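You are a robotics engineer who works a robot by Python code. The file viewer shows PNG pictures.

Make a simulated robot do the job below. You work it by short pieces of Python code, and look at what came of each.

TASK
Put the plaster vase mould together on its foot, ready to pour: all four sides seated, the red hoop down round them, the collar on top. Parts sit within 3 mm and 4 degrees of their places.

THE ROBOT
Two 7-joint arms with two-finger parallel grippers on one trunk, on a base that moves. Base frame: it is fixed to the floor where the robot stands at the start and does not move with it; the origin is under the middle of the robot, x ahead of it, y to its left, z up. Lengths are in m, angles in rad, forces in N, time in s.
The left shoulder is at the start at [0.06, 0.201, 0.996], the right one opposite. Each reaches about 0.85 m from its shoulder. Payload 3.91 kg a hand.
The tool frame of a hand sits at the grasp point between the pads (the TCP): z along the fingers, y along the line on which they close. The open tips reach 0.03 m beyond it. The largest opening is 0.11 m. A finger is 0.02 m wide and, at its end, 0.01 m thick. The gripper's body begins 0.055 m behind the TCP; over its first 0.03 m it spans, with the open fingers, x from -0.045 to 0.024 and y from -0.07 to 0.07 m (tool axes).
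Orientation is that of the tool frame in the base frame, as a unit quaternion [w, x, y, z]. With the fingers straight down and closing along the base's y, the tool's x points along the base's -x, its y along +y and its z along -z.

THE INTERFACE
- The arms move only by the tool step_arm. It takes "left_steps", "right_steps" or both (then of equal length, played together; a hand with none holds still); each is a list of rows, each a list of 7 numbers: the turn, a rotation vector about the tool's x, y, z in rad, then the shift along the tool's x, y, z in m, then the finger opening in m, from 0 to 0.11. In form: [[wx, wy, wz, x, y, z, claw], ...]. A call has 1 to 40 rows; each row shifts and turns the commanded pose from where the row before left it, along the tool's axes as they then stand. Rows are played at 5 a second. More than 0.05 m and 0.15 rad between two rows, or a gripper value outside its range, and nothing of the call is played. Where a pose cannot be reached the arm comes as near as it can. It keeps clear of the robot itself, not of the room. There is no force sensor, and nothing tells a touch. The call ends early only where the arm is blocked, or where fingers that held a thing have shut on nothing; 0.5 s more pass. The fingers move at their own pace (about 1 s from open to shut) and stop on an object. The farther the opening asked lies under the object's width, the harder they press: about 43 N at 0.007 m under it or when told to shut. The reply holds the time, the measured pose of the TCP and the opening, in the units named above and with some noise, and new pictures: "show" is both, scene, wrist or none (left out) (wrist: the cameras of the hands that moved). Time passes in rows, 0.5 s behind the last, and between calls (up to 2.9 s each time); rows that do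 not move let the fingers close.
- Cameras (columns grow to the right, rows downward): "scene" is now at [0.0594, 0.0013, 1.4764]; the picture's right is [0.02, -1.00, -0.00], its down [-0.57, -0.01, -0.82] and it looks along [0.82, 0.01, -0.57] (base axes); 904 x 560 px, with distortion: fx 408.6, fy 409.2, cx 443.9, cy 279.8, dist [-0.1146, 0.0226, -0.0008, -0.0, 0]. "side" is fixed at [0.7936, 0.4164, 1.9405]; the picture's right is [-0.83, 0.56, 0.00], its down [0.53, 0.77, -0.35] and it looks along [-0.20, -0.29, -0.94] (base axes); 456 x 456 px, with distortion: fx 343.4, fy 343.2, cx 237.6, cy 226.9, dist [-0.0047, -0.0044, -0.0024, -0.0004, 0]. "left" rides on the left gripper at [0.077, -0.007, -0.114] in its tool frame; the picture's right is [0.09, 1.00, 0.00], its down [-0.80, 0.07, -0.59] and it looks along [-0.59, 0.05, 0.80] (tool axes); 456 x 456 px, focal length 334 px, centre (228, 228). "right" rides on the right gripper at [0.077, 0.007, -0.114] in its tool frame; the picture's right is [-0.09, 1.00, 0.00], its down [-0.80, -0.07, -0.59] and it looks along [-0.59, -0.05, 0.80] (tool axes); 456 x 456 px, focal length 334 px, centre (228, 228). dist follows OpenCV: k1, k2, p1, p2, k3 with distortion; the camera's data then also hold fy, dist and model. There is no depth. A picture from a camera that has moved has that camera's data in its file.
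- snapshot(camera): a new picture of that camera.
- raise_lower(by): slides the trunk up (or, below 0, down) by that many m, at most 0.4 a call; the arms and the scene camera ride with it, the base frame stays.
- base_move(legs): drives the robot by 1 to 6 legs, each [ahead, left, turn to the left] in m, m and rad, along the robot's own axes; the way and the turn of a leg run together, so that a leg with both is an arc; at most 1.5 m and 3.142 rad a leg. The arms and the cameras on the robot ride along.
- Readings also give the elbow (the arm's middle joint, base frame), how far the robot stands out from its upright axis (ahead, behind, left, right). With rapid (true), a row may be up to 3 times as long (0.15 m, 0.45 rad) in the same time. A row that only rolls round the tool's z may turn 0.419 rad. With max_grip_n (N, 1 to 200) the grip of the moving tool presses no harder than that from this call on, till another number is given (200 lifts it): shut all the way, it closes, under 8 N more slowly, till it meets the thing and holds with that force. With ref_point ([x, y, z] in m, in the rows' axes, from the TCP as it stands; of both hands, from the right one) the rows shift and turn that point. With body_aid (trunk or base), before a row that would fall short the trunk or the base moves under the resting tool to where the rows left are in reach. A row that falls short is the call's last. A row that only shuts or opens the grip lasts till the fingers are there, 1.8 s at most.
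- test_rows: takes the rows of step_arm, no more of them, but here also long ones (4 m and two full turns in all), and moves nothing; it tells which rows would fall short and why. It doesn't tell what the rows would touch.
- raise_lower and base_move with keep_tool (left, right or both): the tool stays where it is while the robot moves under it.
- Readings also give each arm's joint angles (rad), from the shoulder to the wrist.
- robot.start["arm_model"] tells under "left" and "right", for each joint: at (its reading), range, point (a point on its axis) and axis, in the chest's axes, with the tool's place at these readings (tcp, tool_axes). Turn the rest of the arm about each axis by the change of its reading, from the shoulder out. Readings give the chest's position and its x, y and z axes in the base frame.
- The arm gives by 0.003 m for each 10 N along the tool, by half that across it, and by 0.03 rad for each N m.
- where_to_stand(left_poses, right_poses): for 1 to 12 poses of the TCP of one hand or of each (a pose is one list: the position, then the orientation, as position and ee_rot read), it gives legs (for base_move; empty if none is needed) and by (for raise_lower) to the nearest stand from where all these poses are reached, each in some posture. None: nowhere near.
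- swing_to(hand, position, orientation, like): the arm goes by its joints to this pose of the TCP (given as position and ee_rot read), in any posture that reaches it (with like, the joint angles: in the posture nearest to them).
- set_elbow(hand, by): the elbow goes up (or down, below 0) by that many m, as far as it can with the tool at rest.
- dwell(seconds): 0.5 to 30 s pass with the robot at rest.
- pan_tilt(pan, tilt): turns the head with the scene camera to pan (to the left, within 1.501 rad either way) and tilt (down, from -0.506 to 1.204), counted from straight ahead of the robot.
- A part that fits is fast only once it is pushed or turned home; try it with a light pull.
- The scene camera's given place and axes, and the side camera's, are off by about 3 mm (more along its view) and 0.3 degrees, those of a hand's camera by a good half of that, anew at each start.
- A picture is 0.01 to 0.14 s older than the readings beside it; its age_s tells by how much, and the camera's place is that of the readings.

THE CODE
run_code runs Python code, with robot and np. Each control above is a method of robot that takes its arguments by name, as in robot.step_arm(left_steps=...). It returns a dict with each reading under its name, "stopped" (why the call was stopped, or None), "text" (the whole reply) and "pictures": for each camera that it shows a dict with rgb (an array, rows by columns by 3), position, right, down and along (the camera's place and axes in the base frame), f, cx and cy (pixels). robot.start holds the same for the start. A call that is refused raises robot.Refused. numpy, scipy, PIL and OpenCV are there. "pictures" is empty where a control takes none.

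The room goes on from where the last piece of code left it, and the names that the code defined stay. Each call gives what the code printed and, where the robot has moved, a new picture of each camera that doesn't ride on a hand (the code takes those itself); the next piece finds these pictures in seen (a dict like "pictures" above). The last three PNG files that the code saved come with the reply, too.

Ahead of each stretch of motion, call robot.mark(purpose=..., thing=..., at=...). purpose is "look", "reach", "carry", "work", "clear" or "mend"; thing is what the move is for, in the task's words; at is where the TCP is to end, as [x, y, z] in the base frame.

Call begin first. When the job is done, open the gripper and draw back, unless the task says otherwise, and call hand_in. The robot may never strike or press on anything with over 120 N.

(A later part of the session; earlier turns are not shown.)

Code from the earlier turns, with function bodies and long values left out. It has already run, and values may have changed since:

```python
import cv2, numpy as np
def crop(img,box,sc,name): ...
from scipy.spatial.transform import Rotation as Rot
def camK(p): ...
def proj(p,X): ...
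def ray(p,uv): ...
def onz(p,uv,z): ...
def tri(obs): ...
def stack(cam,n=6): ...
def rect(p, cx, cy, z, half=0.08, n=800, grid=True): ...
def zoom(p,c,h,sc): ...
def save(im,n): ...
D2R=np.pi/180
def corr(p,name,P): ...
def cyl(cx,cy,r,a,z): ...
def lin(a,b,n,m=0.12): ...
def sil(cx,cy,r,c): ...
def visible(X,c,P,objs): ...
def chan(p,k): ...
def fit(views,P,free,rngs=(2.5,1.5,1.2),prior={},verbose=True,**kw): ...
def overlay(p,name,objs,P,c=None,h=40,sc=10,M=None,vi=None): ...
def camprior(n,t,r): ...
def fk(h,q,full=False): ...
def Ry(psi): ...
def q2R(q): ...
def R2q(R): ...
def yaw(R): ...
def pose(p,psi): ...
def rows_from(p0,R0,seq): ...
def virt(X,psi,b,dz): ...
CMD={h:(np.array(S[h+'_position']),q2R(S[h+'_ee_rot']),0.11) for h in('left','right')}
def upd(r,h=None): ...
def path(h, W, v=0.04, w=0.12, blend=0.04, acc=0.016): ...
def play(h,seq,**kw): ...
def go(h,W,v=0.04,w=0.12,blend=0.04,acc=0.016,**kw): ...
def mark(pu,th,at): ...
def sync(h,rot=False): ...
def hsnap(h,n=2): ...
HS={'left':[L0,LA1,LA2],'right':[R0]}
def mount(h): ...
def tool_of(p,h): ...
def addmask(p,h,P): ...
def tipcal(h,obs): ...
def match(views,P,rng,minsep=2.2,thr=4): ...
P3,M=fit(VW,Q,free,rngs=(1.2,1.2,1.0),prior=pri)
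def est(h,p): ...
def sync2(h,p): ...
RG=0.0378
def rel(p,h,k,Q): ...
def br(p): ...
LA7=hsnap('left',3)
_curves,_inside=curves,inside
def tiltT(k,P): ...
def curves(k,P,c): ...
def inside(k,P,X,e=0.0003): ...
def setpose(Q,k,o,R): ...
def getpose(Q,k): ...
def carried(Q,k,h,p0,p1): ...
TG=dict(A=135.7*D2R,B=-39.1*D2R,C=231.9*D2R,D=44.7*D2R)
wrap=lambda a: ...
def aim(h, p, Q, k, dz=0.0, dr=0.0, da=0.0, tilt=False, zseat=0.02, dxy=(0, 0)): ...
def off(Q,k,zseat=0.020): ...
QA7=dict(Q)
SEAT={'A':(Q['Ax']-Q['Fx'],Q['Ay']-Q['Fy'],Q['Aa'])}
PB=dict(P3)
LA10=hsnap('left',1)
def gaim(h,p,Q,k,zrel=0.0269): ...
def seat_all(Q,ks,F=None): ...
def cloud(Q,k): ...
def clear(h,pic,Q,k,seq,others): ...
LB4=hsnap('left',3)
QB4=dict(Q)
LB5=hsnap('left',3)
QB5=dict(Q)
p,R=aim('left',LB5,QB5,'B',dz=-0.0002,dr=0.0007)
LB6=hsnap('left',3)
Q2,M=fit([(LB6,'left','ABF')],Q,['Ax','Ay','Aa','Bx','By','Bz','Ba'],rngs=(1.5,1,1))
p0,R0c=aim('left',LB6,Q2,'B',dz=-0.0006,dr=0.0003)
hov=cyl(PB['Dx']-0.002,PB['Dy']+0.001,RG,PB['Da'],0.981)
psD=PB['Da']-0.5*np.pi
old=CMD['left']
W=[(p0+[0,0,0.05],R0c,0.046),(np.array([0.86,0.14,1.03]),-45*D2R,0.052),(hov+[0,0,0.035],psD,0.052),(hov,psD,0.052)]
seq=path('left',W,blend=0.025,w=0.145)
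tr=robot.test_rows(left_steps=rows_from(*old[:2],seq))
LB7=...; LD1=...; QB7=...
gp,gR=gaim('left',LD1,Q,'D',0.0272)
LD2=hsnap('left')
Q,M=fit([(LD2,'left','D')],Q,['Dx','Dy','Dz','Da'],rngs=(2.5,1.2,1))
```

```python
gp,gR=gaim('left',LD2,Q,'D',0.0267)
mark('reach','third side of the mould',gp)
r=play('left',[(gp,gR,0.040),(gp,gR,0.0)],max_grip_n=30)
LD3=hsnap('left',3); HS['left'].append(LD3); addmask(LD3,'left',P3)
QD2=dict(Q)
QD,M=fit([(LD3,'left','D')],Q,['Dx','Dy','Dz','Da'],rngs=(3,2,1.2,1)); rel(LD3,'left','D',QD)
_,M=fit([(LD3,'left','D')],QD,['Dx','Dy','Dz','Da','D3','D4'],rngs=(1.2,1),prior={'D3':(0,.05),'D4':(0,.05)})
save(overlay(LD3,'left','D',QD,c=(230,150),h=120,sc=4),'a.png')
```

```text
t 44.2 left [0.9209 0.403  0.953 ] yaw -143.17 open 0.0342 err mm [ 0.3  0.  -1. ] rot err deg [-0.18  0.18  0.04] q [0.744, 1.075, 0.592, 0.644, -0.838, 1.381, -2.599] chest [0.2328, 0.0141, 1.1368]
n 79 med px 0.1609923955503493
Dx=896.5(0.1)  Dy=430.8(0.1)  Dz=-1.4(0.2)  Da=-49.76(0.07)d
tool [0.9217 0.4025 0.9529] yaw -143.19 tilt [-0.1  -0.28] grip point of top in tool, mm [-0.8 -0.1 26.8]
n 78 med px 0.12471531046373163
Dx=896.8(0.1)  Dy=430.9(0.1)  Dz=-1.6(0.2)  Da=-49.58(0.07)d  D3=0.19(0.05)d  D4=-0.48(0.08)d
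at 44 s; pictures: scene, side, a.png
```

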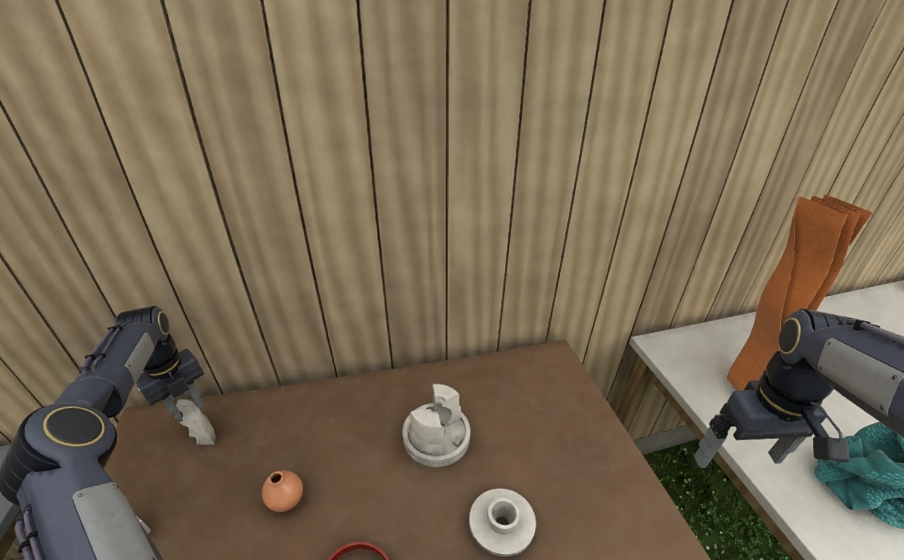

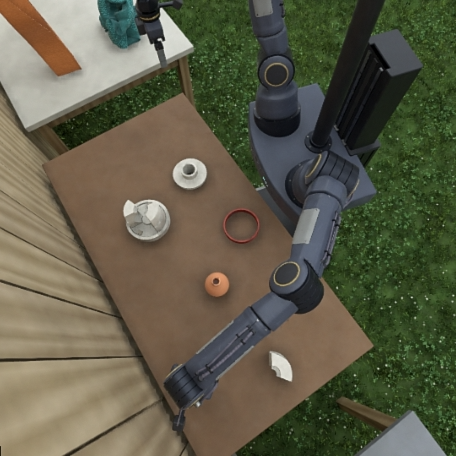

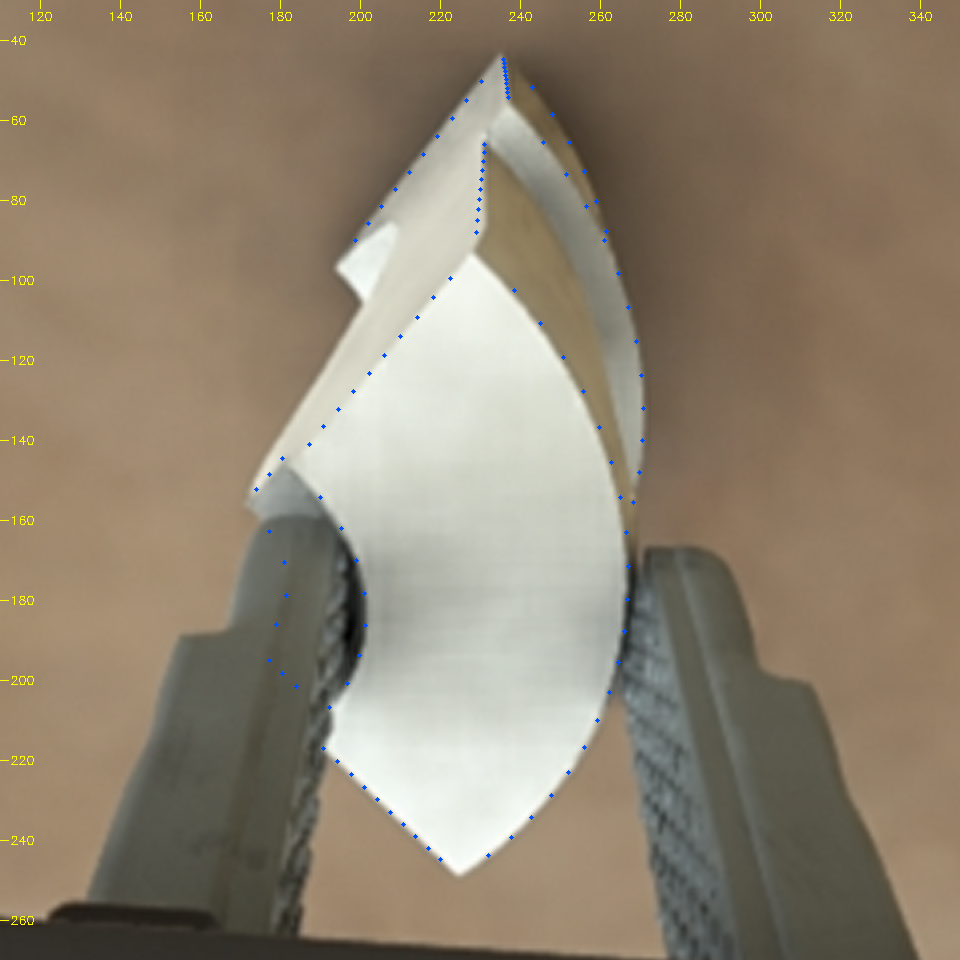

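```python
SEAT['A']=(0.0003,0.0,TG['A']); SEAT['B']=(0.0005,0.0008,TG['B']+0.15*D2R)
QD['Bw']=67.8*D2R
QD=seat_all(QD,'AB',(0.8065,-0.1095,0.0015))
p,R=aim('left',LD3,QD,'D',dz=0.016,dr=0.02); p1,_=aim('left',LD3,QD,'D',dz=0.03,dr=0.08)
p0,R0c,_=CMD['left']
seq=path('left',[(p0+[-0.004,-0.003,0.055],R0c,0.),(p1+[0.005,0.03,0],R,0.),(p,R,0.)],blend=0.04,acc=0.01)
print(p,clear('left',LD3,QD,'D',seq,'ABF'),'vase',min(np.hypot(s[0][0]-.735,s[0][1]-.205) for s in seq)); tr=robot.test_rows(left_steps=rows_from(*CMD['left'][:2],seq))['text']; print(tr)
if 'every row' in tr and min(clear('left',LD3,QD,'D',seq,'AB'))>12:
    mark('carry','third side of the mould',p)
    r=play('left',seq)
    LD4=hsnap('left',3); HS['left'].append(LD4); addmask(LD4,'left',P3); LD4['occ']='ABDF'
    Q=carried(QD,'D','left',LD3,LD4)
    Q,M=fit([(LD4,'left','F')],Q,['Fx','Fy','Fz'],rngs=(4,2.5,1.2,1)); off(Q,'D')
    Q=seat_all(Q,'AB')
    Q2,M=fit([(LD4,'left','ABDF')],Q,['Ax','Ay','Aa','Bx','By','Ba','Dx','Dy','Dz','Da'],rngs=(2,1,1)); [off(Q2,k) for k in 'ABD']
    save(overlay(LD4,'left','ABDF',Q,c=(150,140),h=145,sc=4),'a.png')
```

```text
[ 0.84588776 -0.06764199  0.99287384] [413, 412, 408, 388, 359, 329, 301, 274, 248, 222, 198, 176, 154, 133, 110, 87, 66, 41, 18, 13, 11, 10] vase 0.17009511802130403
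every row is in reach
t 49.5 left [ 0.8484 -0.0669  0.9912] yaw -48.77 open 0.0344 err mm [ 2.5  0.7 -1.7] rot err deg [-0.21  0.09 -0.03] q [-0.068, 1.093, 0.374, 0.998, -0.702, 1.269, -0.049] chest [0.2326, 0.0128, 1.1368]
n 50 med px 0.13135311070313754
Fx=806.4(0.1)  Fy=-109.9(0.1)  Fz=2.9(0.2)
D radial 20.9 tang 0.2 dz 15.0 mm, yaw -0.00 tilt -0.11 0.35
n 237 med px 0.17644231640623065
Ax=806.2(0.1)  Ay=-112.0(0.1)  Aa=135.95(0.10)d  Bx=807.1(0.1)  By=-111.1(0.1)  Ba=-39.64(0.25)d  Dx=821.1(0.1)  Dy=-95.1(0.1)  Dz=37.6(0.2)  Da=44.53(0.10)d
A radial -1.3 tang 1.6 dz 0.0 mm, yaw 0.25 tilt 0.0 0.0
B radial 1.3 tang -0.5 dz 0.0 mm, yaw -0.54 tilt 0.0 0.0
D radial 20.9 tang 0.2 dz 14.7 mm, yaw -0.17 tilt -0.11 0.35
at 50 s; pictures: scene, side, a.png
```

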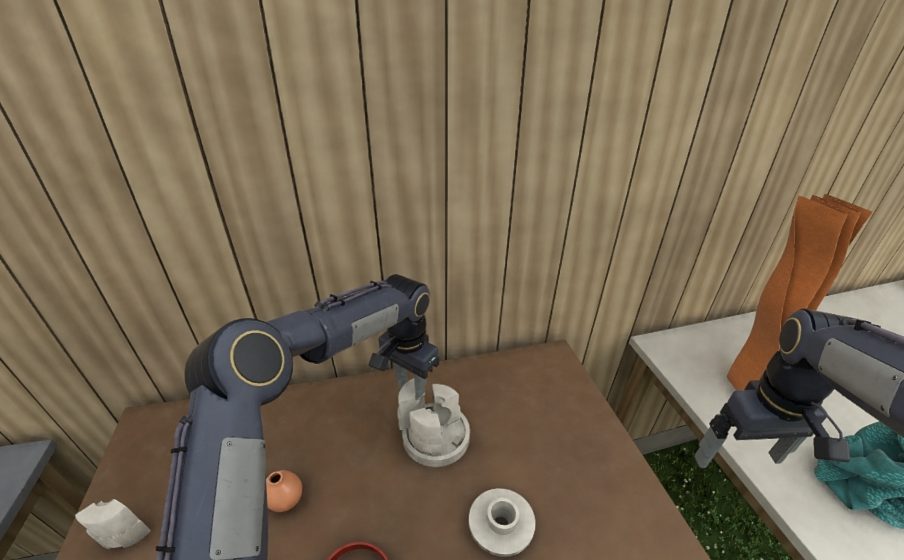

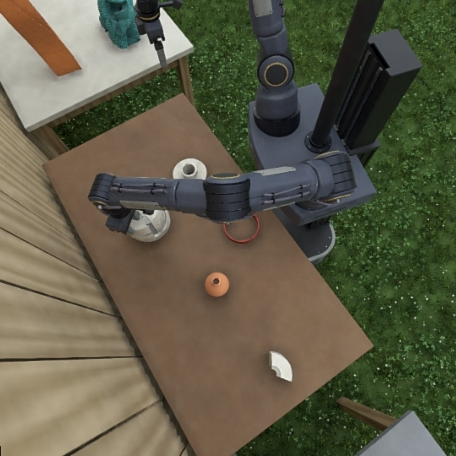

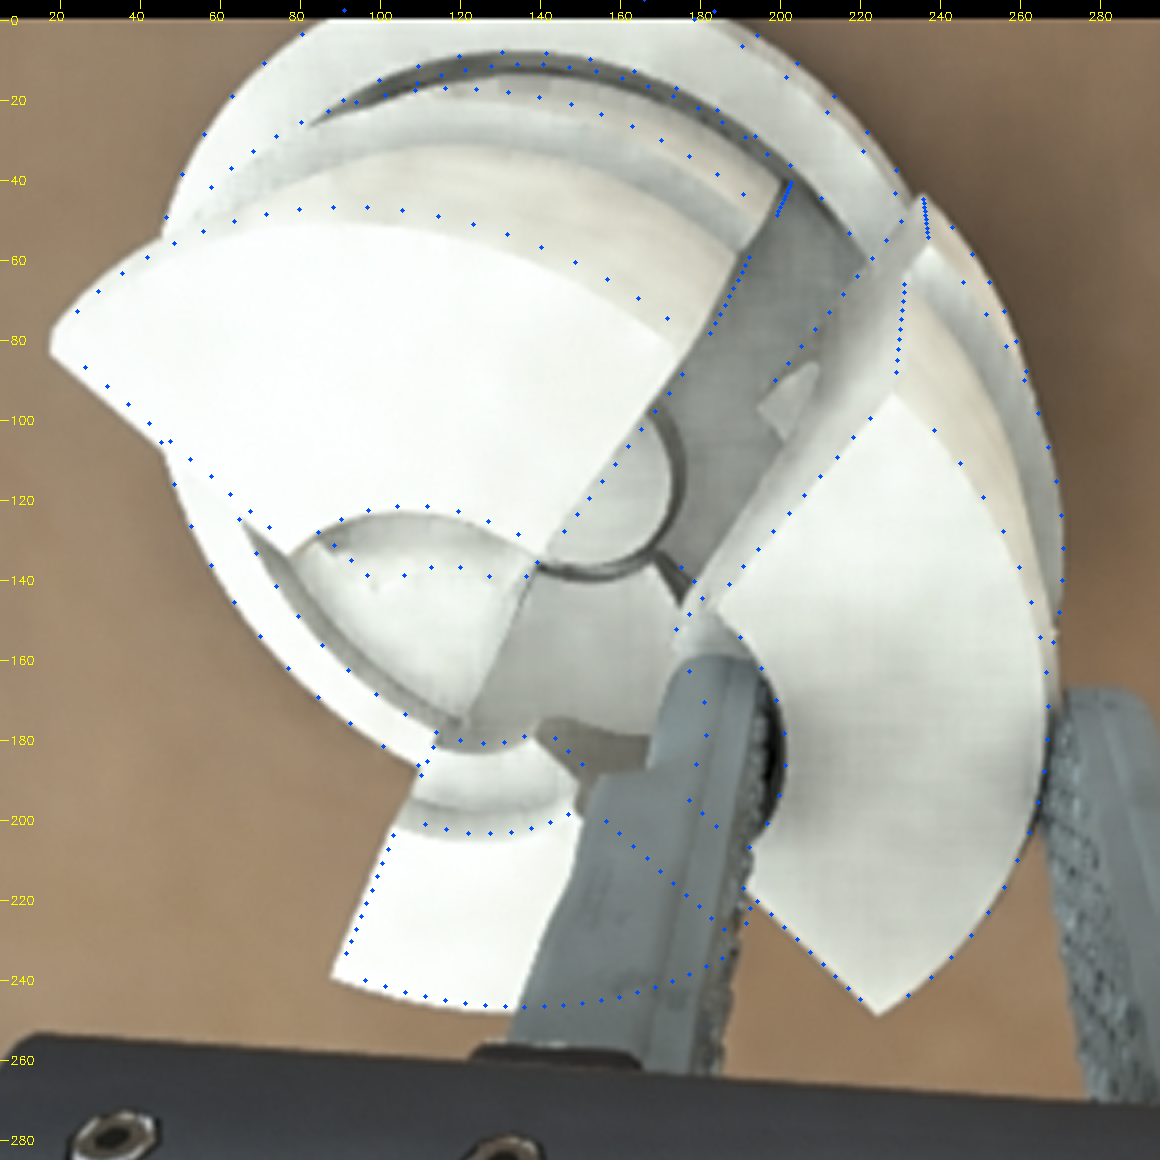

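```python
QD4=dict(Q)
def curves(k,P,c):
    C=_curves(k,P,c)
    x,y=P[k+'x'],P[k+'y']; z0=P['zt']+P.get(k+'z',0)
    if k=='F':
        C['rim']=cyl(x,y,P['Fi'],np.linspace(0,2*np.pi,61)[:-1],z0+P['Fh'])
    if k in 'ABCD' and 'Ru' in P:
        for i,a in enumerate((P[k+'a']-P[k+'w']/2,P[k+'a']+P[k+'w']/2)):
            C[f'vu{i}']=cyl(x,y,lin(P['Rm'],P['Ru'],10),a,lin(z0+P['hl'],z0+P['H']-0.008,10))
        C['ledgein']=cyl(x,y,P['Rm']+0.0001,lin(P[k+'a']-P[k+'w']/2,P[k+'a']+P[k+'w']/2,20,.06),z0+P['hl']+0.0001)
    T=tiltT(k,P)
    if T: C={n:(X-T[1])@T[0].T+T[1] for n,X in C.items()}
    return C
def bake(p,h,Q,ks,vid):
    # copy of a view with the parts ks masked out, and with a pose error of its own
    p=dict(p); q=corr(p,h,Q); m=np.zeros(p['rgb'].shape[:2],np.uint8)
    for k in ks: cv2.fillConvexPoly(m,cv2.convexHull(proj(q,cloud(Q,k)).round().astype(np.int32)),1)
    p['mask']=p['mask']|(cv2.dilate(m,np.ones((13,13),np.uint8))>0); p.pop('occ',None); p['vid']=vid; return p
addmask(LA10,'left',P3)
B=dict(QD4,Ru=0.056,Rm=0.0565,Aw=82*D2R,Fz=0.002,Fx=0.806,Fy=-0.108); B=seat_all(B,'AB'); B.update(Dx=QD2['Dx'],Dy=QD2['Dy'],Dz=QD2['Dz'],Da=QD2['Da'],D3=0,D4=0)
VH=[(bake(LA7,'left',QA7,'A','v0'),'left','F'),(bake(LA10,'left',QA7,'','v1'),'left','AF'),(bake(LB4,'left',QB4,'B','v2'),'left','AF'),(bake(LB7,'left',QB7,'','v3'),'left','ABF'),(bake(LD4,'left',QD4,'D','v4'),'left','ABF'),(bake(LD2,'left',QD2,'','v5'),'left','D'),(bake(LD1,'left',QD2,'','v6'),'left','D')]
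Fseen=[(805.1,-106.1,2.6),None,(804.9,-105.7,.9),(806.1,-106.5,2),(806.4,-109.9,2.9)]
Qt,_=fit([(dict(LA10,occ='AF'),'left','F')],B,['Fx','Fy','Fz'],rngs=(3,1.5,1)); Fseen[1]=tuple(Qt[k]*1e3 for k in('Fx','Fy','Fz'))
pr={}
for i,(p,_,_) in enumerate(VH):
    for j in range(6):
        B[f'v{i}_{j}']=(B['F'+'xyz'[j]]-Fseen[i][j]/1e3) if (j<3 and i<5) else 0.; pr[f'v{i}_{j}']=(0,0.003 if j<3 else 0.15*D2R)
pr.update({f'left{i}':(0,0.25*D2R) for i in(3,4,5)}); pr['H']=(0.0887,0.001)
fr=['H','Rt','Rm','Ru','Rl','hl','rc','dc','rn','Fi','Fh','Ax','Ay','Aa','Aw','Bx','By','Ba','Bw','Dx','Dy','Da','Dw']+list(pr)
B,M=fit(VH,B,fr,rngs=(2.5,1.5,1,0.8),prior=pr); off(B,'A'); off(B,'B')
save(np.hstack([overlay(*VH[3],B,c=(300,140),h=140,sc=3.3),overlay(*VH[4],B,c=(150,140),h=140,sc=3.3)]),'a.png')
```

```text
n 74 med px 0.11677331255866119
Fx=806.0(0.0)  Fy=-105.9(0.0)  Fz=0.5(0.1)
Traceback (most recent call last):
  File "code34", line 31, in <module>
    B,M=fit(VH,B,fr,rngs=(2.5,1.5,1,0.8),prior=pr); off(B,'A'); off(B,'B')
        ~~~^^^^^^^^^^^^^^^^^^^^^^^^^^^^^^^^^^^^^^^
  File "code5", line 112, in fit
    sd=np.sqrt(np.diag(np.linalg.inv(s.jac.T@s.jac)))
                       ~~~~~~~~~~~~~^^^^^^^^^^^^^^^
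numpy.linalg.LinAlgError: Singular matrix
at 50 s; pictures: none, as the robot has not moved
```

```python
fr=list(dict.fromkeys(fr))
B1,M=fit(VH,B,fr,rngs=(2.5,1.5,1,0.8),prior=pr); off(B1,'A'); off(B1,'B')
save(np.hstack([overlay(*VH[3],B1,c=(300,140),h=140,sc=3.3),overlay(*VH[4],B1,c=(150,140),h=140,sc=3.3)]),'a.png')
```

```text
n 975 med px 0.09277036219531432
H=90.1(0.3)  Rt=53.1(0.1)  Rm=55.0(0.1)  Ru=55.2(0.1)  Rl=60.2(0.1)  hl=41.9(0.3)  rc=22.7(0.1)  dc=7.1(0.1)  rn=12.8(0.1)  Fi=63.0(0.0)  Fh=24.6(0.2)  Ax=805.8(0.1)  Ay=-108.8(0.1)  Aa=136.00(0.25)d  Aw=81.86(0.16)d  Bx=806.7(0.1)  By=-108.7(0.1)  Ba=-39.64(0.27)d  Bw=67.36(0.18)d  Dx=901.5(2.1)  Dy=433.4(2.1)  Da=-53.29(0.27)d  Dw=99.70(0.19)d  v0_0=2.0(0.5)  v0_1=-1.2(0.8)  v0_2=-0.6(0.5)  v0_3=0.06(0.11)d  v0_4=0.07(0.13)d  v0_5=0.04(0.14)d  v1_0=1.1(0.3)  v1_1=-2.1(0.4)  v1_2=1.3(0.3)  v1_3=0.08(0.08)d  v1_4=-0.05(0.08)d  v1_5=0.03(0.09)d  v2_0=1.9(0.5)  v2_1=-1.6(0.3)  v2_2=0.2(0.3)  v2_3=0.03(0.08)d  v2_4=0.08(0.09)d  v2_5=0.01(0.09)d  v3_0=1.2(0.4)  v3_1=-1.1(0.3)  v3_2=-0.5(0.3)  v3_3=0.01(0.07)d  v3_4=-0.01(0.08)d  v3_5=-0.09(0.09)d  v4_0=0.2(0.4)  v4_1=0.3(0.3)  v4_2=-0.5(0.3)  v4_3=-0.08(0.07)d  v4_4=-0.02(0.08)d  v4_5=0.03(0.08)d  v5_0=0.2(2.1)  v5_1=0.3(2.1)  v5_2=-1.5(0.3)  v5_3=-0.03(0.08)d  v5_4=-0.04(0.09)d  v5_5=-0.00(0.10)d  v6_0=-0.5(2.1)  v6_1=-0.3(2.1)  v6_2=-2.3(0.4)  v6_3=-0.04(0.08)d  v6_4=-0.02(0.09)d  v6_5=-0.04(0.10)d  left3=0.05(0.07)d  left4=0.02(0.15)d  left5=-0.07(0.19)d
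A radial -0.4 tang 0.7 dz -0.0 mm, yaw 0.30 tilt 0.0 0.0
B radial 1.0 tang -0.1 dz -0.0 mm, yaw -0.54 tilt 0.0 0.0
at 50 s; pictures: a.png
```

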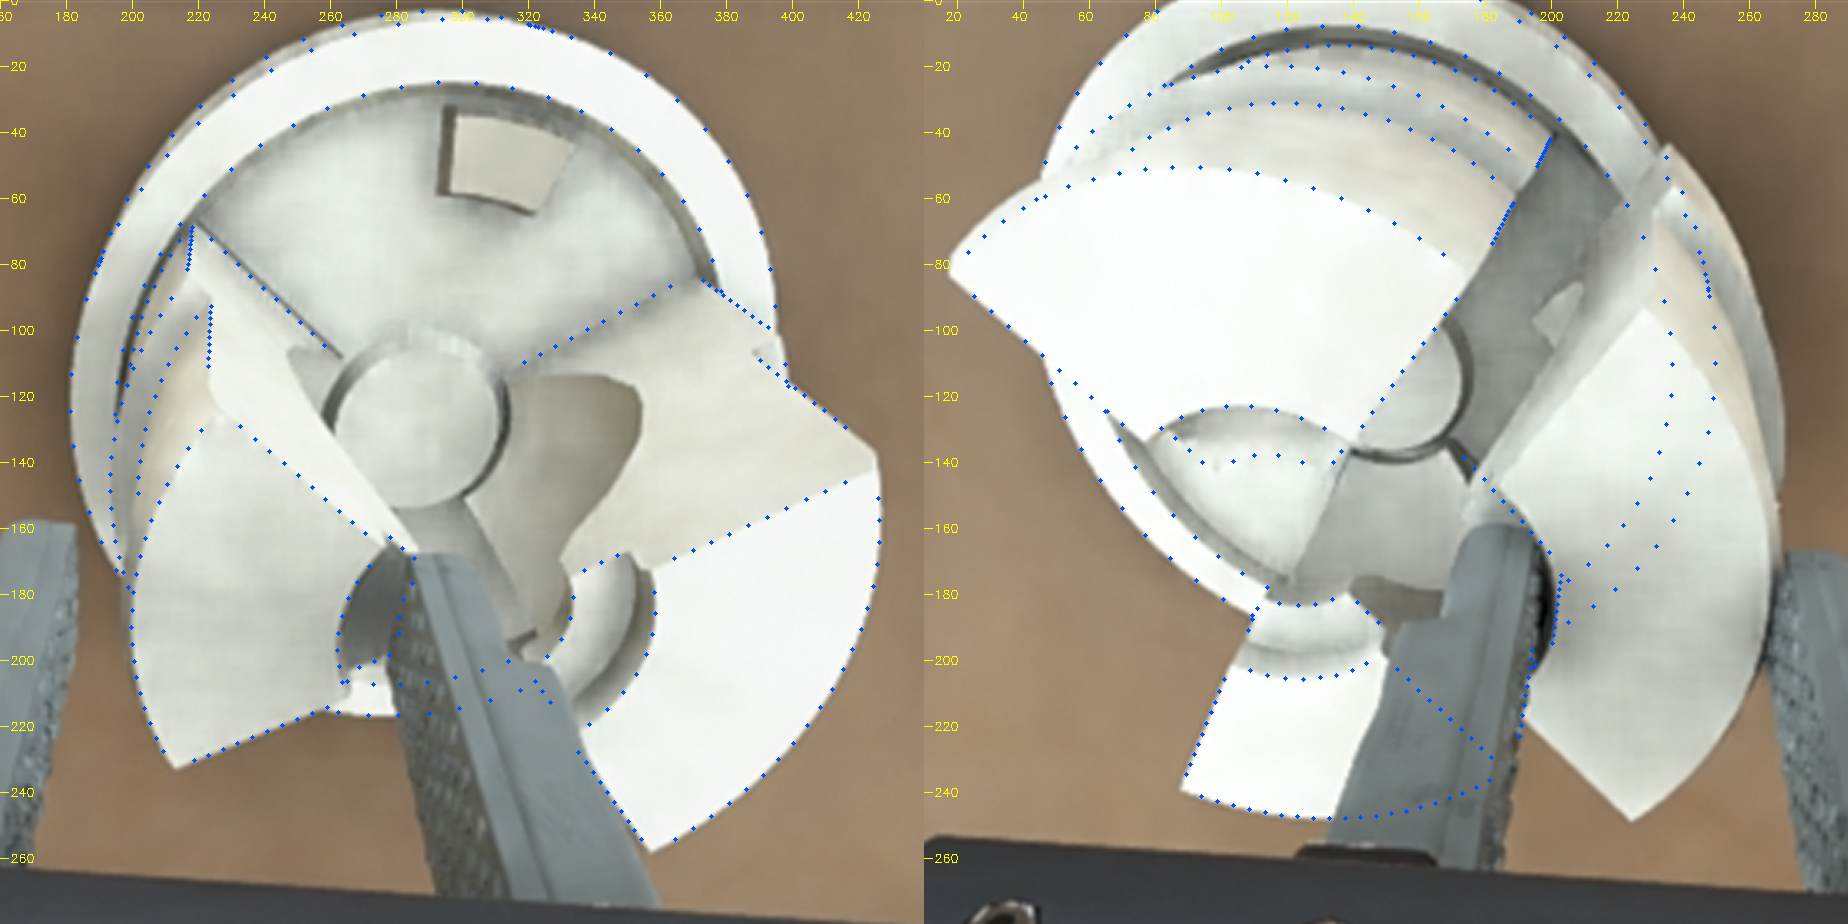

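```python
G=dict(B1); G['Cw']=109.7*D2R
NV=[10]
def campose(p,h,Q):
    q=corr(p,h,Q); return q['position'],np.array([q['right'],q['down'],q['along']]).T
def inhand(p,h,Q,k):
    c,Rc=campose(p,h,Q); o,R=getpose(Q,k); return Rc.T@(o-c),Rc.T@R
def withpose(Q,src,k):
    Q=dict(Q); Q.update({k+s:src.get(k+s,0.) for s in 'xyza34'}); return Q
def locate(p,h,seated,k=None,ih=None,init=(0,0,0),rngs=(2.5,1.2,0.9),extra=()):
    NV[0]+=1; vid=f'v{NV[0]}'; Q=dict(G); p['vid']=vid
    for j in range(6): Q[f'{vid}_{j}']=init[j] if j<3 else 0.
    def put():
        if k: c,Rc=campose(p,h,Q); setpose(Q,k,c+Rc@ih[0],Rc@ih[1])
    put(); pb=bake(p,h,Q,k or '',vid)
    pr={f'{vid}_{j}':(0,0.005 if j<3 else 0.2*D2R) for j in range(6)}
    Q,M=fit([(pb,h,seated+'F')],Q,list(pr)+list(extra),rngs=rngs,prior=pr); put(); p['occ']=seated+'F'+(k or '')
    Q['init']=[Q[f'{vid}_{j}'] for j in range(3)]
    if k: off(Q,k)
    return Q
def toolw(p,h,Q):
    # tool pose in the frame of the fitted model
    t,R=tool_of(p,h); p0={a:b for a,b in p.items() if a!='vid'}; c0,R0_=campose(p0,h,Q); c1,R1=campose(p,h,Q)
    return c1+R1@R0_.T@(t-c0),R1@R0_.T@R
def aim(h,p,Q,k,dz=0.,dr=0.,da=0.,tilt=0.,zseat=0.020,dt=0.):
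    t,R=toolw(p,h,Q); o,Ro=getpose(Q,k); a=TG[k]+da if k in TG else Q.get(k+'a',0)+da
    o1=cyl(Q['Fx']-dt*np.sin(a),Q['Fy']+dt*np.cos(a),dr,a,Q['zt']+Q['Fz']+zseat+dz)
    dR=Rot.from_euler('z',wrap(a-Q.get(k+'a',0))).as_matrix()@Rot.from_rotvec([-tilt*Q.get(k+'3',0),-tilt*Q.get(k+'4',0),0]).as_matrix()
    return CMD[h][0]+(o1+dR@(t-o)-t),dR@CMD[h][1]
Qh,M=fit([(LD3,'left','D')],withpose(G,QD,'D'),['Dx','Dy','Dz','Da','D3','D4'],rngs=(2,1.2,.9),prior={'D3':(0,.01),'D4':(0,.01)}); rel(LD3,'left','D',Qh)
IHD=inhand(LD3,'left',Qh,'D')
Q=locate(LD4,'left','AB','D',IHD)
p,R=aim('left',LD4,Q,'D',dz=0.0095,dr=0.0025,dt=-0.0003,tilt=1)
mark('carry','third side of the mould',p)
r=go('left',[(p,R,0.)],acc=0.005)
LD5=hsnap('left',3); HS['left'].append(LD5); addmask(LD5,'left',P3)
Q=locate(LD5,'left','AB','D',IHD,Q['init'])
save(overlay(LD5,'left','ABDF',Q,c=(170,140),h=145,sc=3.5),'a.png')
```

```text
n 88 med px 0.07939362997874579
Dx=899.1(0.1)  Dy=431.4(0.1)  Dz=-0.1(0.1)  Da=-49.55(0.06)d  D3=-0.02(0.05)d  D4=-0.09(0.06)d
tool [0.9217 0.4025 0.9528] yaw -143.19 tilt [-0.1  -0.28] grip point of top in tool, mm [ 1.8  1.  23.8]
n 182 med px 0.06954926816083377
v11_0=0.2(0.1)  v11_1=0.3(0.1)  v11_2=-0.5(0.1)  v11_3=-0.08(0.03)d  v11_4=-0.02(0.04)d  v11_5=0.03(0.04)d
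D radial 21.6 tang 1.4 dz 16.6 mm, yaw 0.24 tilt 0.04 0.4
t 50.6 left [ 0.8339 -0.0846  0.9849] yaw -49.18 open 0.0344 err mm [ 1.1 -2.3 -1.1] rot err deg [ 0.27 -0.21 -0.19] q [-0.101, 1.093, 0.363, 1.044, -0.71, 1.236, 0.002] chest [0.2325, 0.0127, 1.1368]
n 144 med px 0.08811620250810105
v12_0=0.7(0.2)  v12_1=-0.4(0.1)  v12_2=0.0(0.1)  v12_3=-0.12(0.04)d  v12_4=-0.01(0.05)d  v12_5=0.12(0.07)d
D radial 2.2 tang 0.7 dz 10.3 mm, yaw -0.06 tilt 0.44 -0.2
at 51 s; pictures: scene, side, a.png
```

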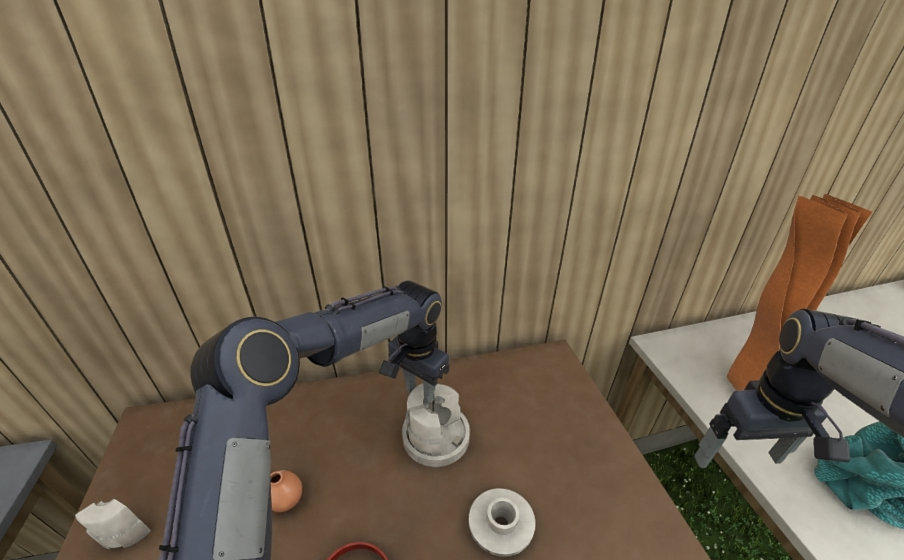

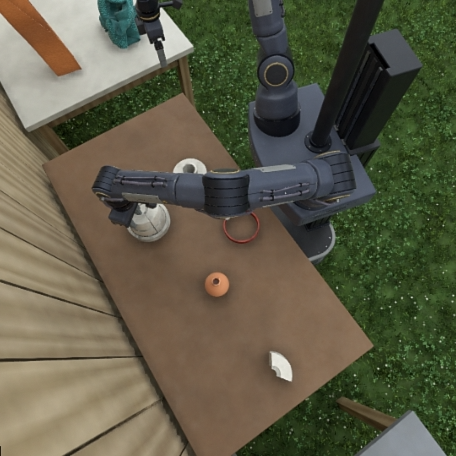

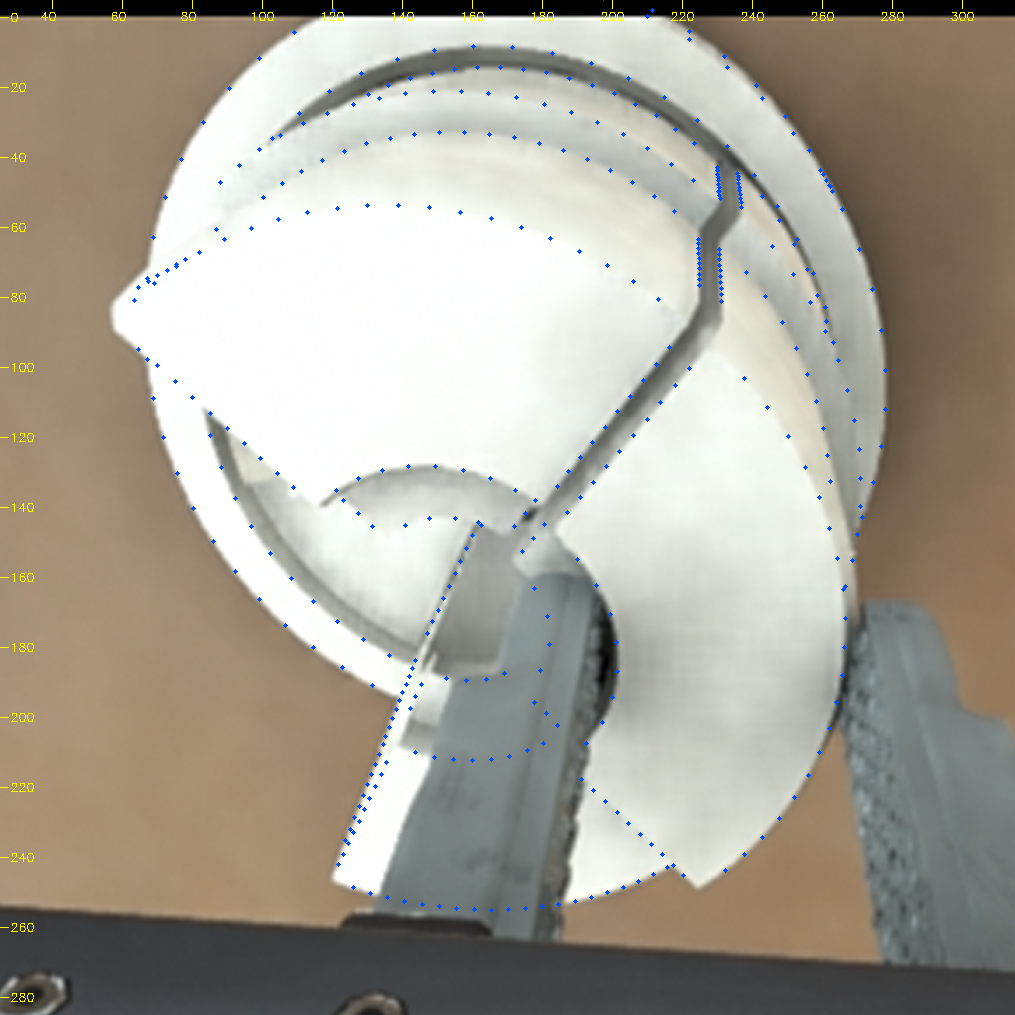

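```python
p,R=aim('left',LD5,Q,'D',dz=-0.0003,dr=0.0009,dt=0.,tilt=0.5)
mark('carry','third side of the mould',p)
r=go('left',[(p+[0,0,0.007],R,0.),(p,R,0.)],acc=0.003,v=0.005)
LD6=hsnap('left',3); HS['left'].append(LD6); addmask(LD6,'left',P3)
Q=locate(LD6,'left','AB','D',IHD,Q['init'])
save(overlay(LD6,'left','ABDF',Q,c=(170,140),h=145,sc=3.5),'a.png')
```

```text
t 51.7 left [ 0.8338 -0.0834  0.9749] yaw -49.18 open 0.0344 err mm [ 1.2 -0.2 -0.3] rot err deg [ 0.12 -0.02 -0.25] q [-0.093, 1.108, 0.361, 1.045, -0.71, 1.216, -0.002] chest [0.2324, 0.0128, 1.1368]
n 143 med px 0.08135094091558796
v13_0=0.4(0.2)  v13_1=0.1(0.1)  v13_2=-0.0(0.1)  v13_3=-0.12(0.03)d  v13_4=0.04(0.06)d  v13_5=0.04(0.08)d
D radial 1.1 tang 0.2 dz 0.3 mm, yaw -0.08 tilt 0.03 0.02
at 52 s; pictures: scene, side, a.png
```

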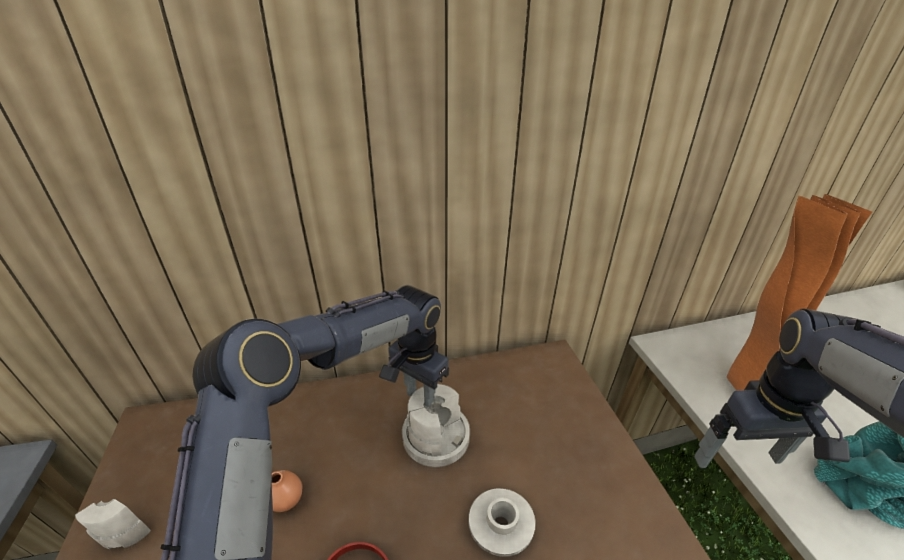

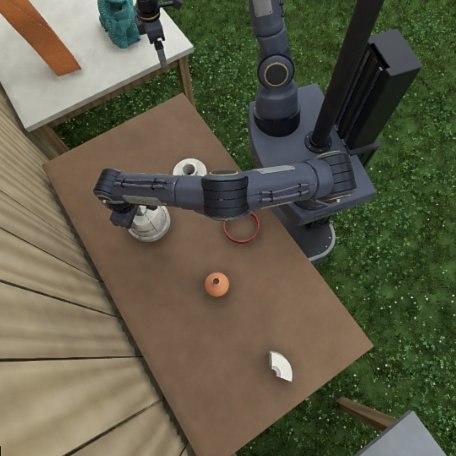

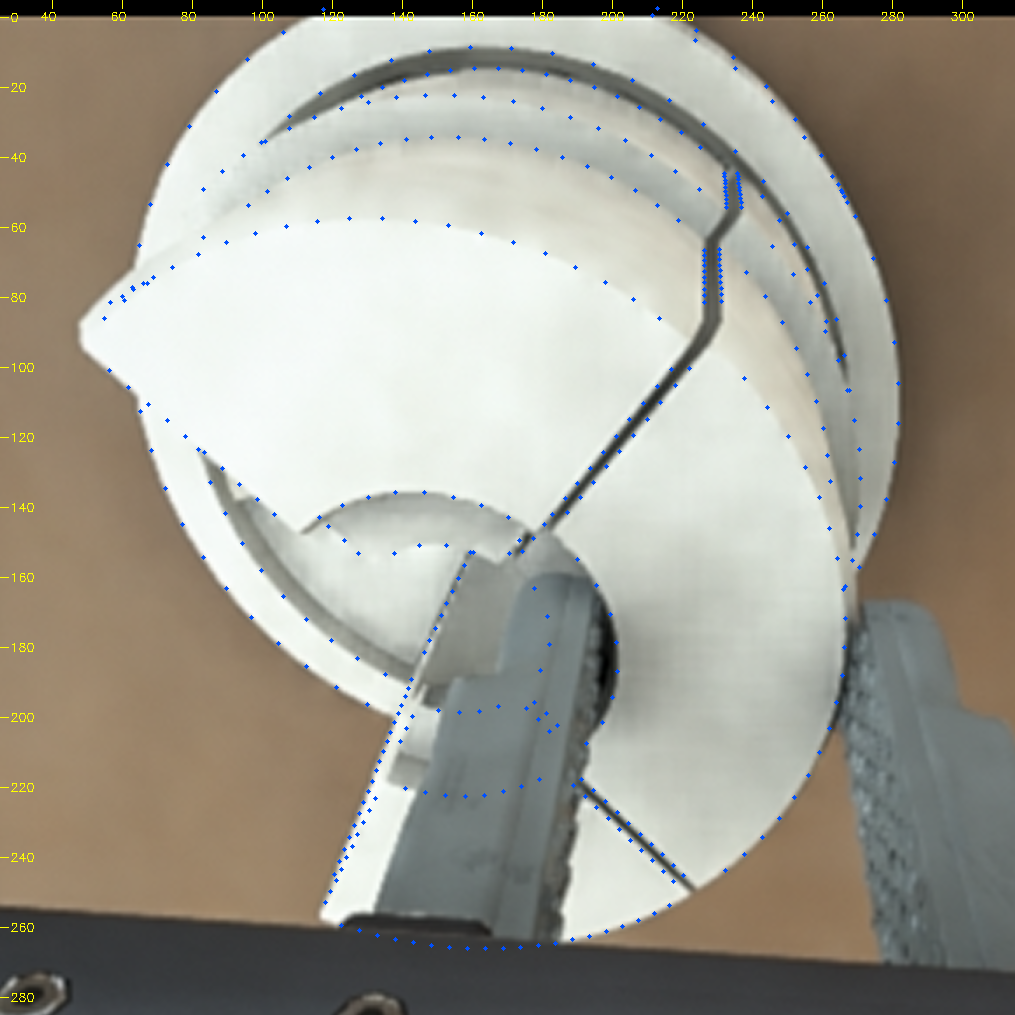

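```python
p0,R0c=aim('left',LD6,Q,'D',dz=0.0,dr=0.0002,dt=0.0002)
mark('clear','third side of the mould',p0+[0,0,0.04])
r=play('left',[(p0,R0c,0.0),(p0,R0c,0.046)])
LD7=hsnap('left',2); HS['left'].append(LD7); addmask(LD7,'left',P3)
G=withpose(G,Q,'D'); G.update(Dz=G['Fz']+0.02,D3=0.,D4=0.)
Q=locate(LD7,'left','ABD',init=Q['init'],extra=['Dx','Dy','Da']); off(Q,'D'); G=withpose(G,Q,'D'); INIT=Q['init']
hov=cyl(PB['Cx']-0.002,PB['Cy']-0.001,RG,PB['Ca'],0.98); psC=PB['Ca']-1.5*np.pi
mark('reach','fourth side of the mould',hov)
r=go('left',[(p0+[0,0,0.05],R0c,0.046),(hov+[0,0,0.04],psC,0.052),(hov,psC,0.052)],blend=0.025,v=0.048)
LC1=hsnap('left'); HS['left'].append(LC1); addmask(LC1,'left',P3)
Q,M=fit([(LC1,'left','C')],withpose(G,PB,'C'),['Cx','Cy','Cz','Ca'],rngs=(6,4,2,1.2,1)); rel(LC1,'left','C',Q)
save(np.hstack([zoom(LD7,(170,135),135,3),overlay(LC1,'left','C',Q,c=(220,135),h=135,sc=3)]),'a.png')
```

```text
t 52.6 left [ 0.8331 -0.0837  0.9749] yaw -48.67 open 0.0461 err mm [ 1.2  0.1 -0. ] rot err deg [0.06 0.14 0.18] q [-0.096, 1.108, 0.36, 1.044, -0.709, 1.218, 0.009] chest [0.2323, 0.0129, 1.1368]
n 147 med px 0.2420478513074496
v14_0=2.9(0.2)  v14_1=-1.1(0.2)  v14_2=-0.6(0.2)  v14_3=-0.28(0.07)d  v14_4=0.48(0.06)d  v14_5=0.25(0.14)d  Dx=803.2(0.2)  Dy=-108.3(0.1)  Da=43.26(0.19)d
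D radial -2.2 tang 1.7 dz -0.0 mm, yaw -1.44 tilt 0.0 0.0
t 57.2 left [0.7129 0.5069 0.9797] yaw -89.35 open 0.0522 err mm [ 0.9  0.6 -0.3] rot err deg [ 0.24 -0.08  0.13] q [1.232, 0.538, 0.482, 1.45, -0.569, 0.998, -1.88] chest [0.2328, 0.0141, 1.1357]
n 102 med px 0.12389643818243139
Cx=748.3(0.0)  Cy=510.0(0.1)  Cz=1.3(0.2)  Ca=180.84(0.07)d
tool [0.7125 0.5066 0.9798] yaw -89.28 tilt [0.13 0.16] grip point of top in tool, mm [ 2.7 -2.1 49.4]
at 57 s; pictures: scene, side, a.png
```

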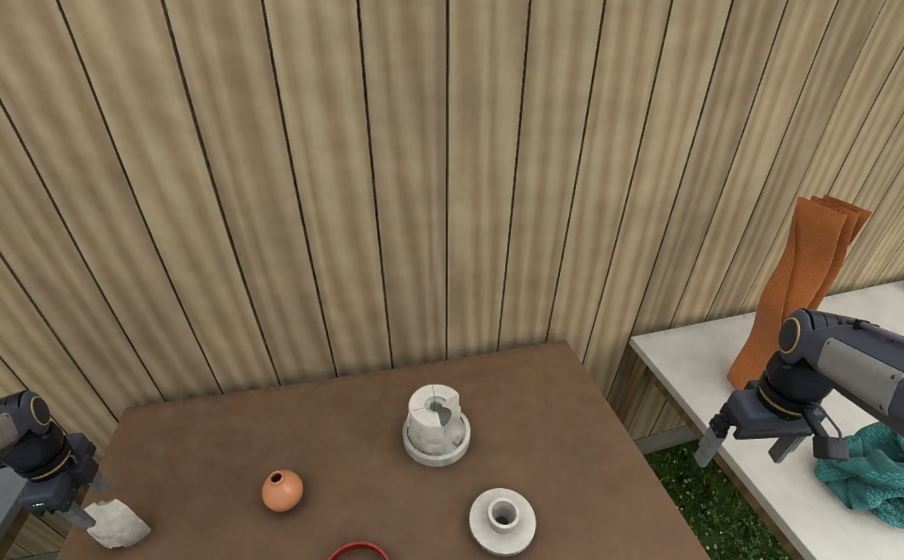

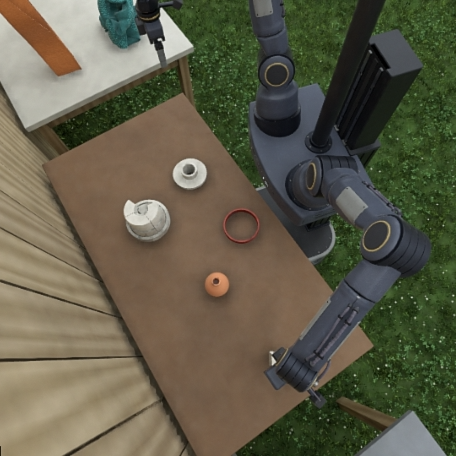

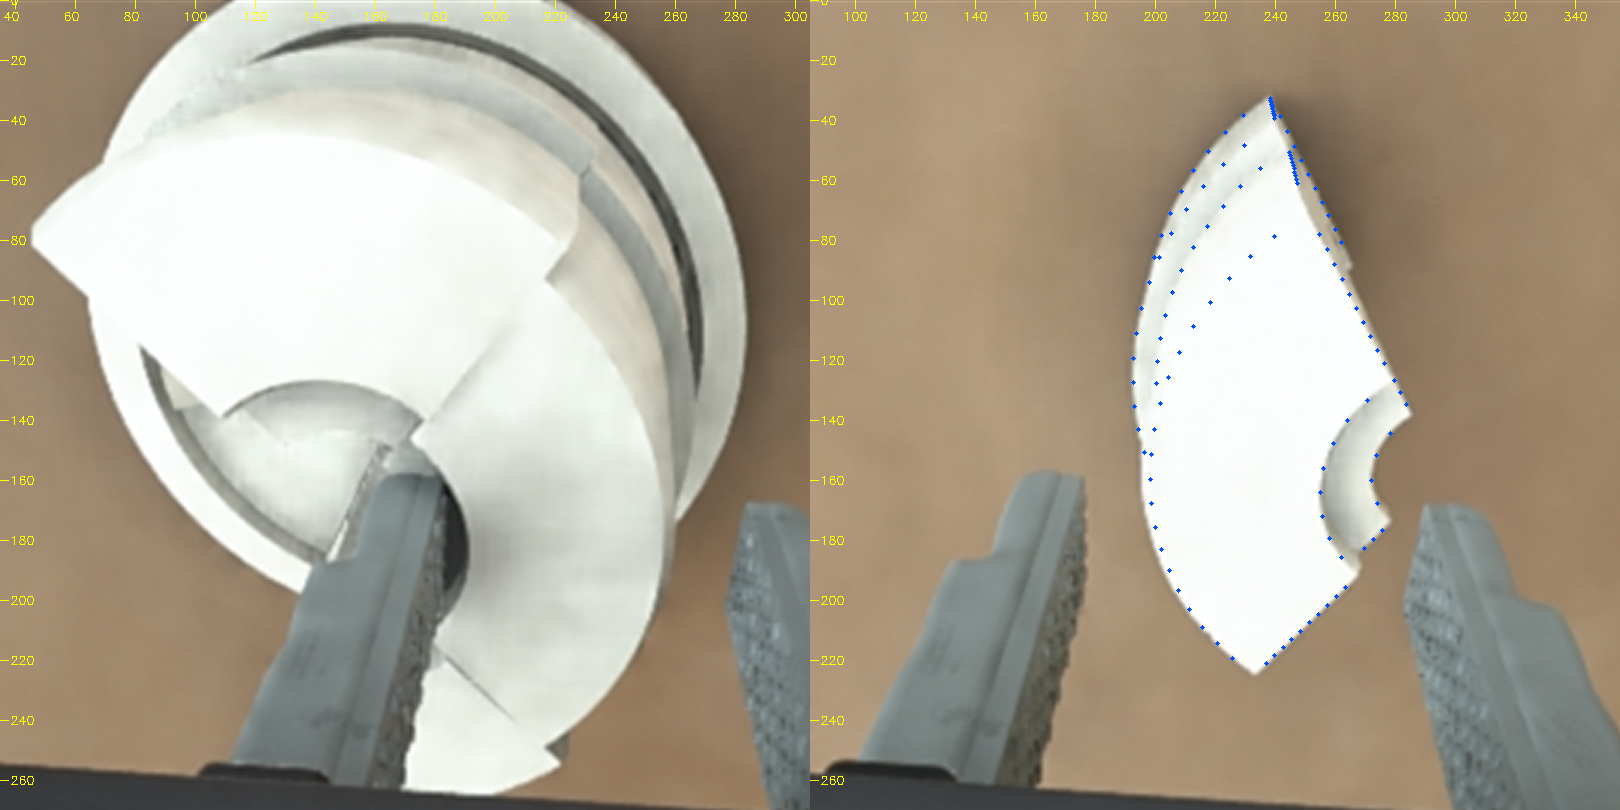

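```python
QC1=dict(Q)
SC3=stack('scene',4); SD3=stack('side',4)
G=withpose(G,seat_all(dict(G),'') ,'D'); G.update(Dx=G['Fx'],Dy=G['Fy'],Da=TG['D'])
def survey(pics,ks,Q,extra=(),rngs=(1.5,1,0.8),inits=None,skip=('ledge','ledgein')):
    Q=dict(Q); pr={}; V=[]
    for i,(p,h) in enumerate(pics):
        if 'vid' not in p: NV[0]+=1; p['vid']=f'v{NV[0]}'
        for j in range(6):
            n=f"{p['vid']}_{j}"; Q.setdefault(n,inits[i][j] if (inits and j<3) else 0.)
            if j<3 or h in('left','right'): pr[n]=(Q[n] if j<3 else 0,0.003 if j<3 else 0.15*D2R)
        V.append((dict(p,skip=skip) if h in('scene','side') else p,h,ks+'F'))
    Q,M=fit(V,Q,[k+s for k in ks if k in 'ABCD' for s in 'xya']+list(extra)+list(pr),rngs=rngs,prior=pr)
    for k in ks:
        if k in 'ABCD': off(Q,k)
    return Q
Q=survey([(SC3,'scene'),(SD3,'side')],'ABD',G,inits=[(0,.0046,.002),(-.0026,.0042,.002)])
save(np.vstack([np.hstack([zoom(SC3,(437,425),45,8),zoom(SD3,(147,220),30,12)]),np.hstack([overlay(SC3,'scene','ABDF',Q,c=(437,425),h=45,sc=8),overlay(SD3,'side','ABDF',Q,c=(147,220),h=30,sc=12)])]),'a.png')
```

```text
scene pos sd [0. 0. 0.] px sd 0.6032922725120564
side pos sd [0. 0. 0.] px sd 0.6032167945613047
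n 307 med px 0.06142015811758997
Ax=805.1(0.4)  Ay=-108.0(0.3)  Aa=136.32(0.55)d  Bx=804.5(0.5)  By=-108.3(0.5)  Ba=-38.20(0.84)d  Dx=805.6(0.4)  Dy=-106.6(0.3)  Da=44.28(5.10)d  v15_0=0.1(0.6)  v15_1=4.6(0.2)  v15_2=0.6(1.0)  v16_0=-2.3(0.2)  v16_1=3.9(0.8)  v16_2=0.7(1.7)
A radial 0.7 tang 0.6 dz -0.0 mm, yaw 0.62 tilt 0.0 0.0
B radial -1.0 tang -1.2 dz -0.0 mm, yaw 0.90 tilt 0.0 0.0
D radial 0.7 tang 1.2 dz -0.0 mm, yaw -0.42 tilt 0.0 0.0
at 57 s; pictures: a.png
```

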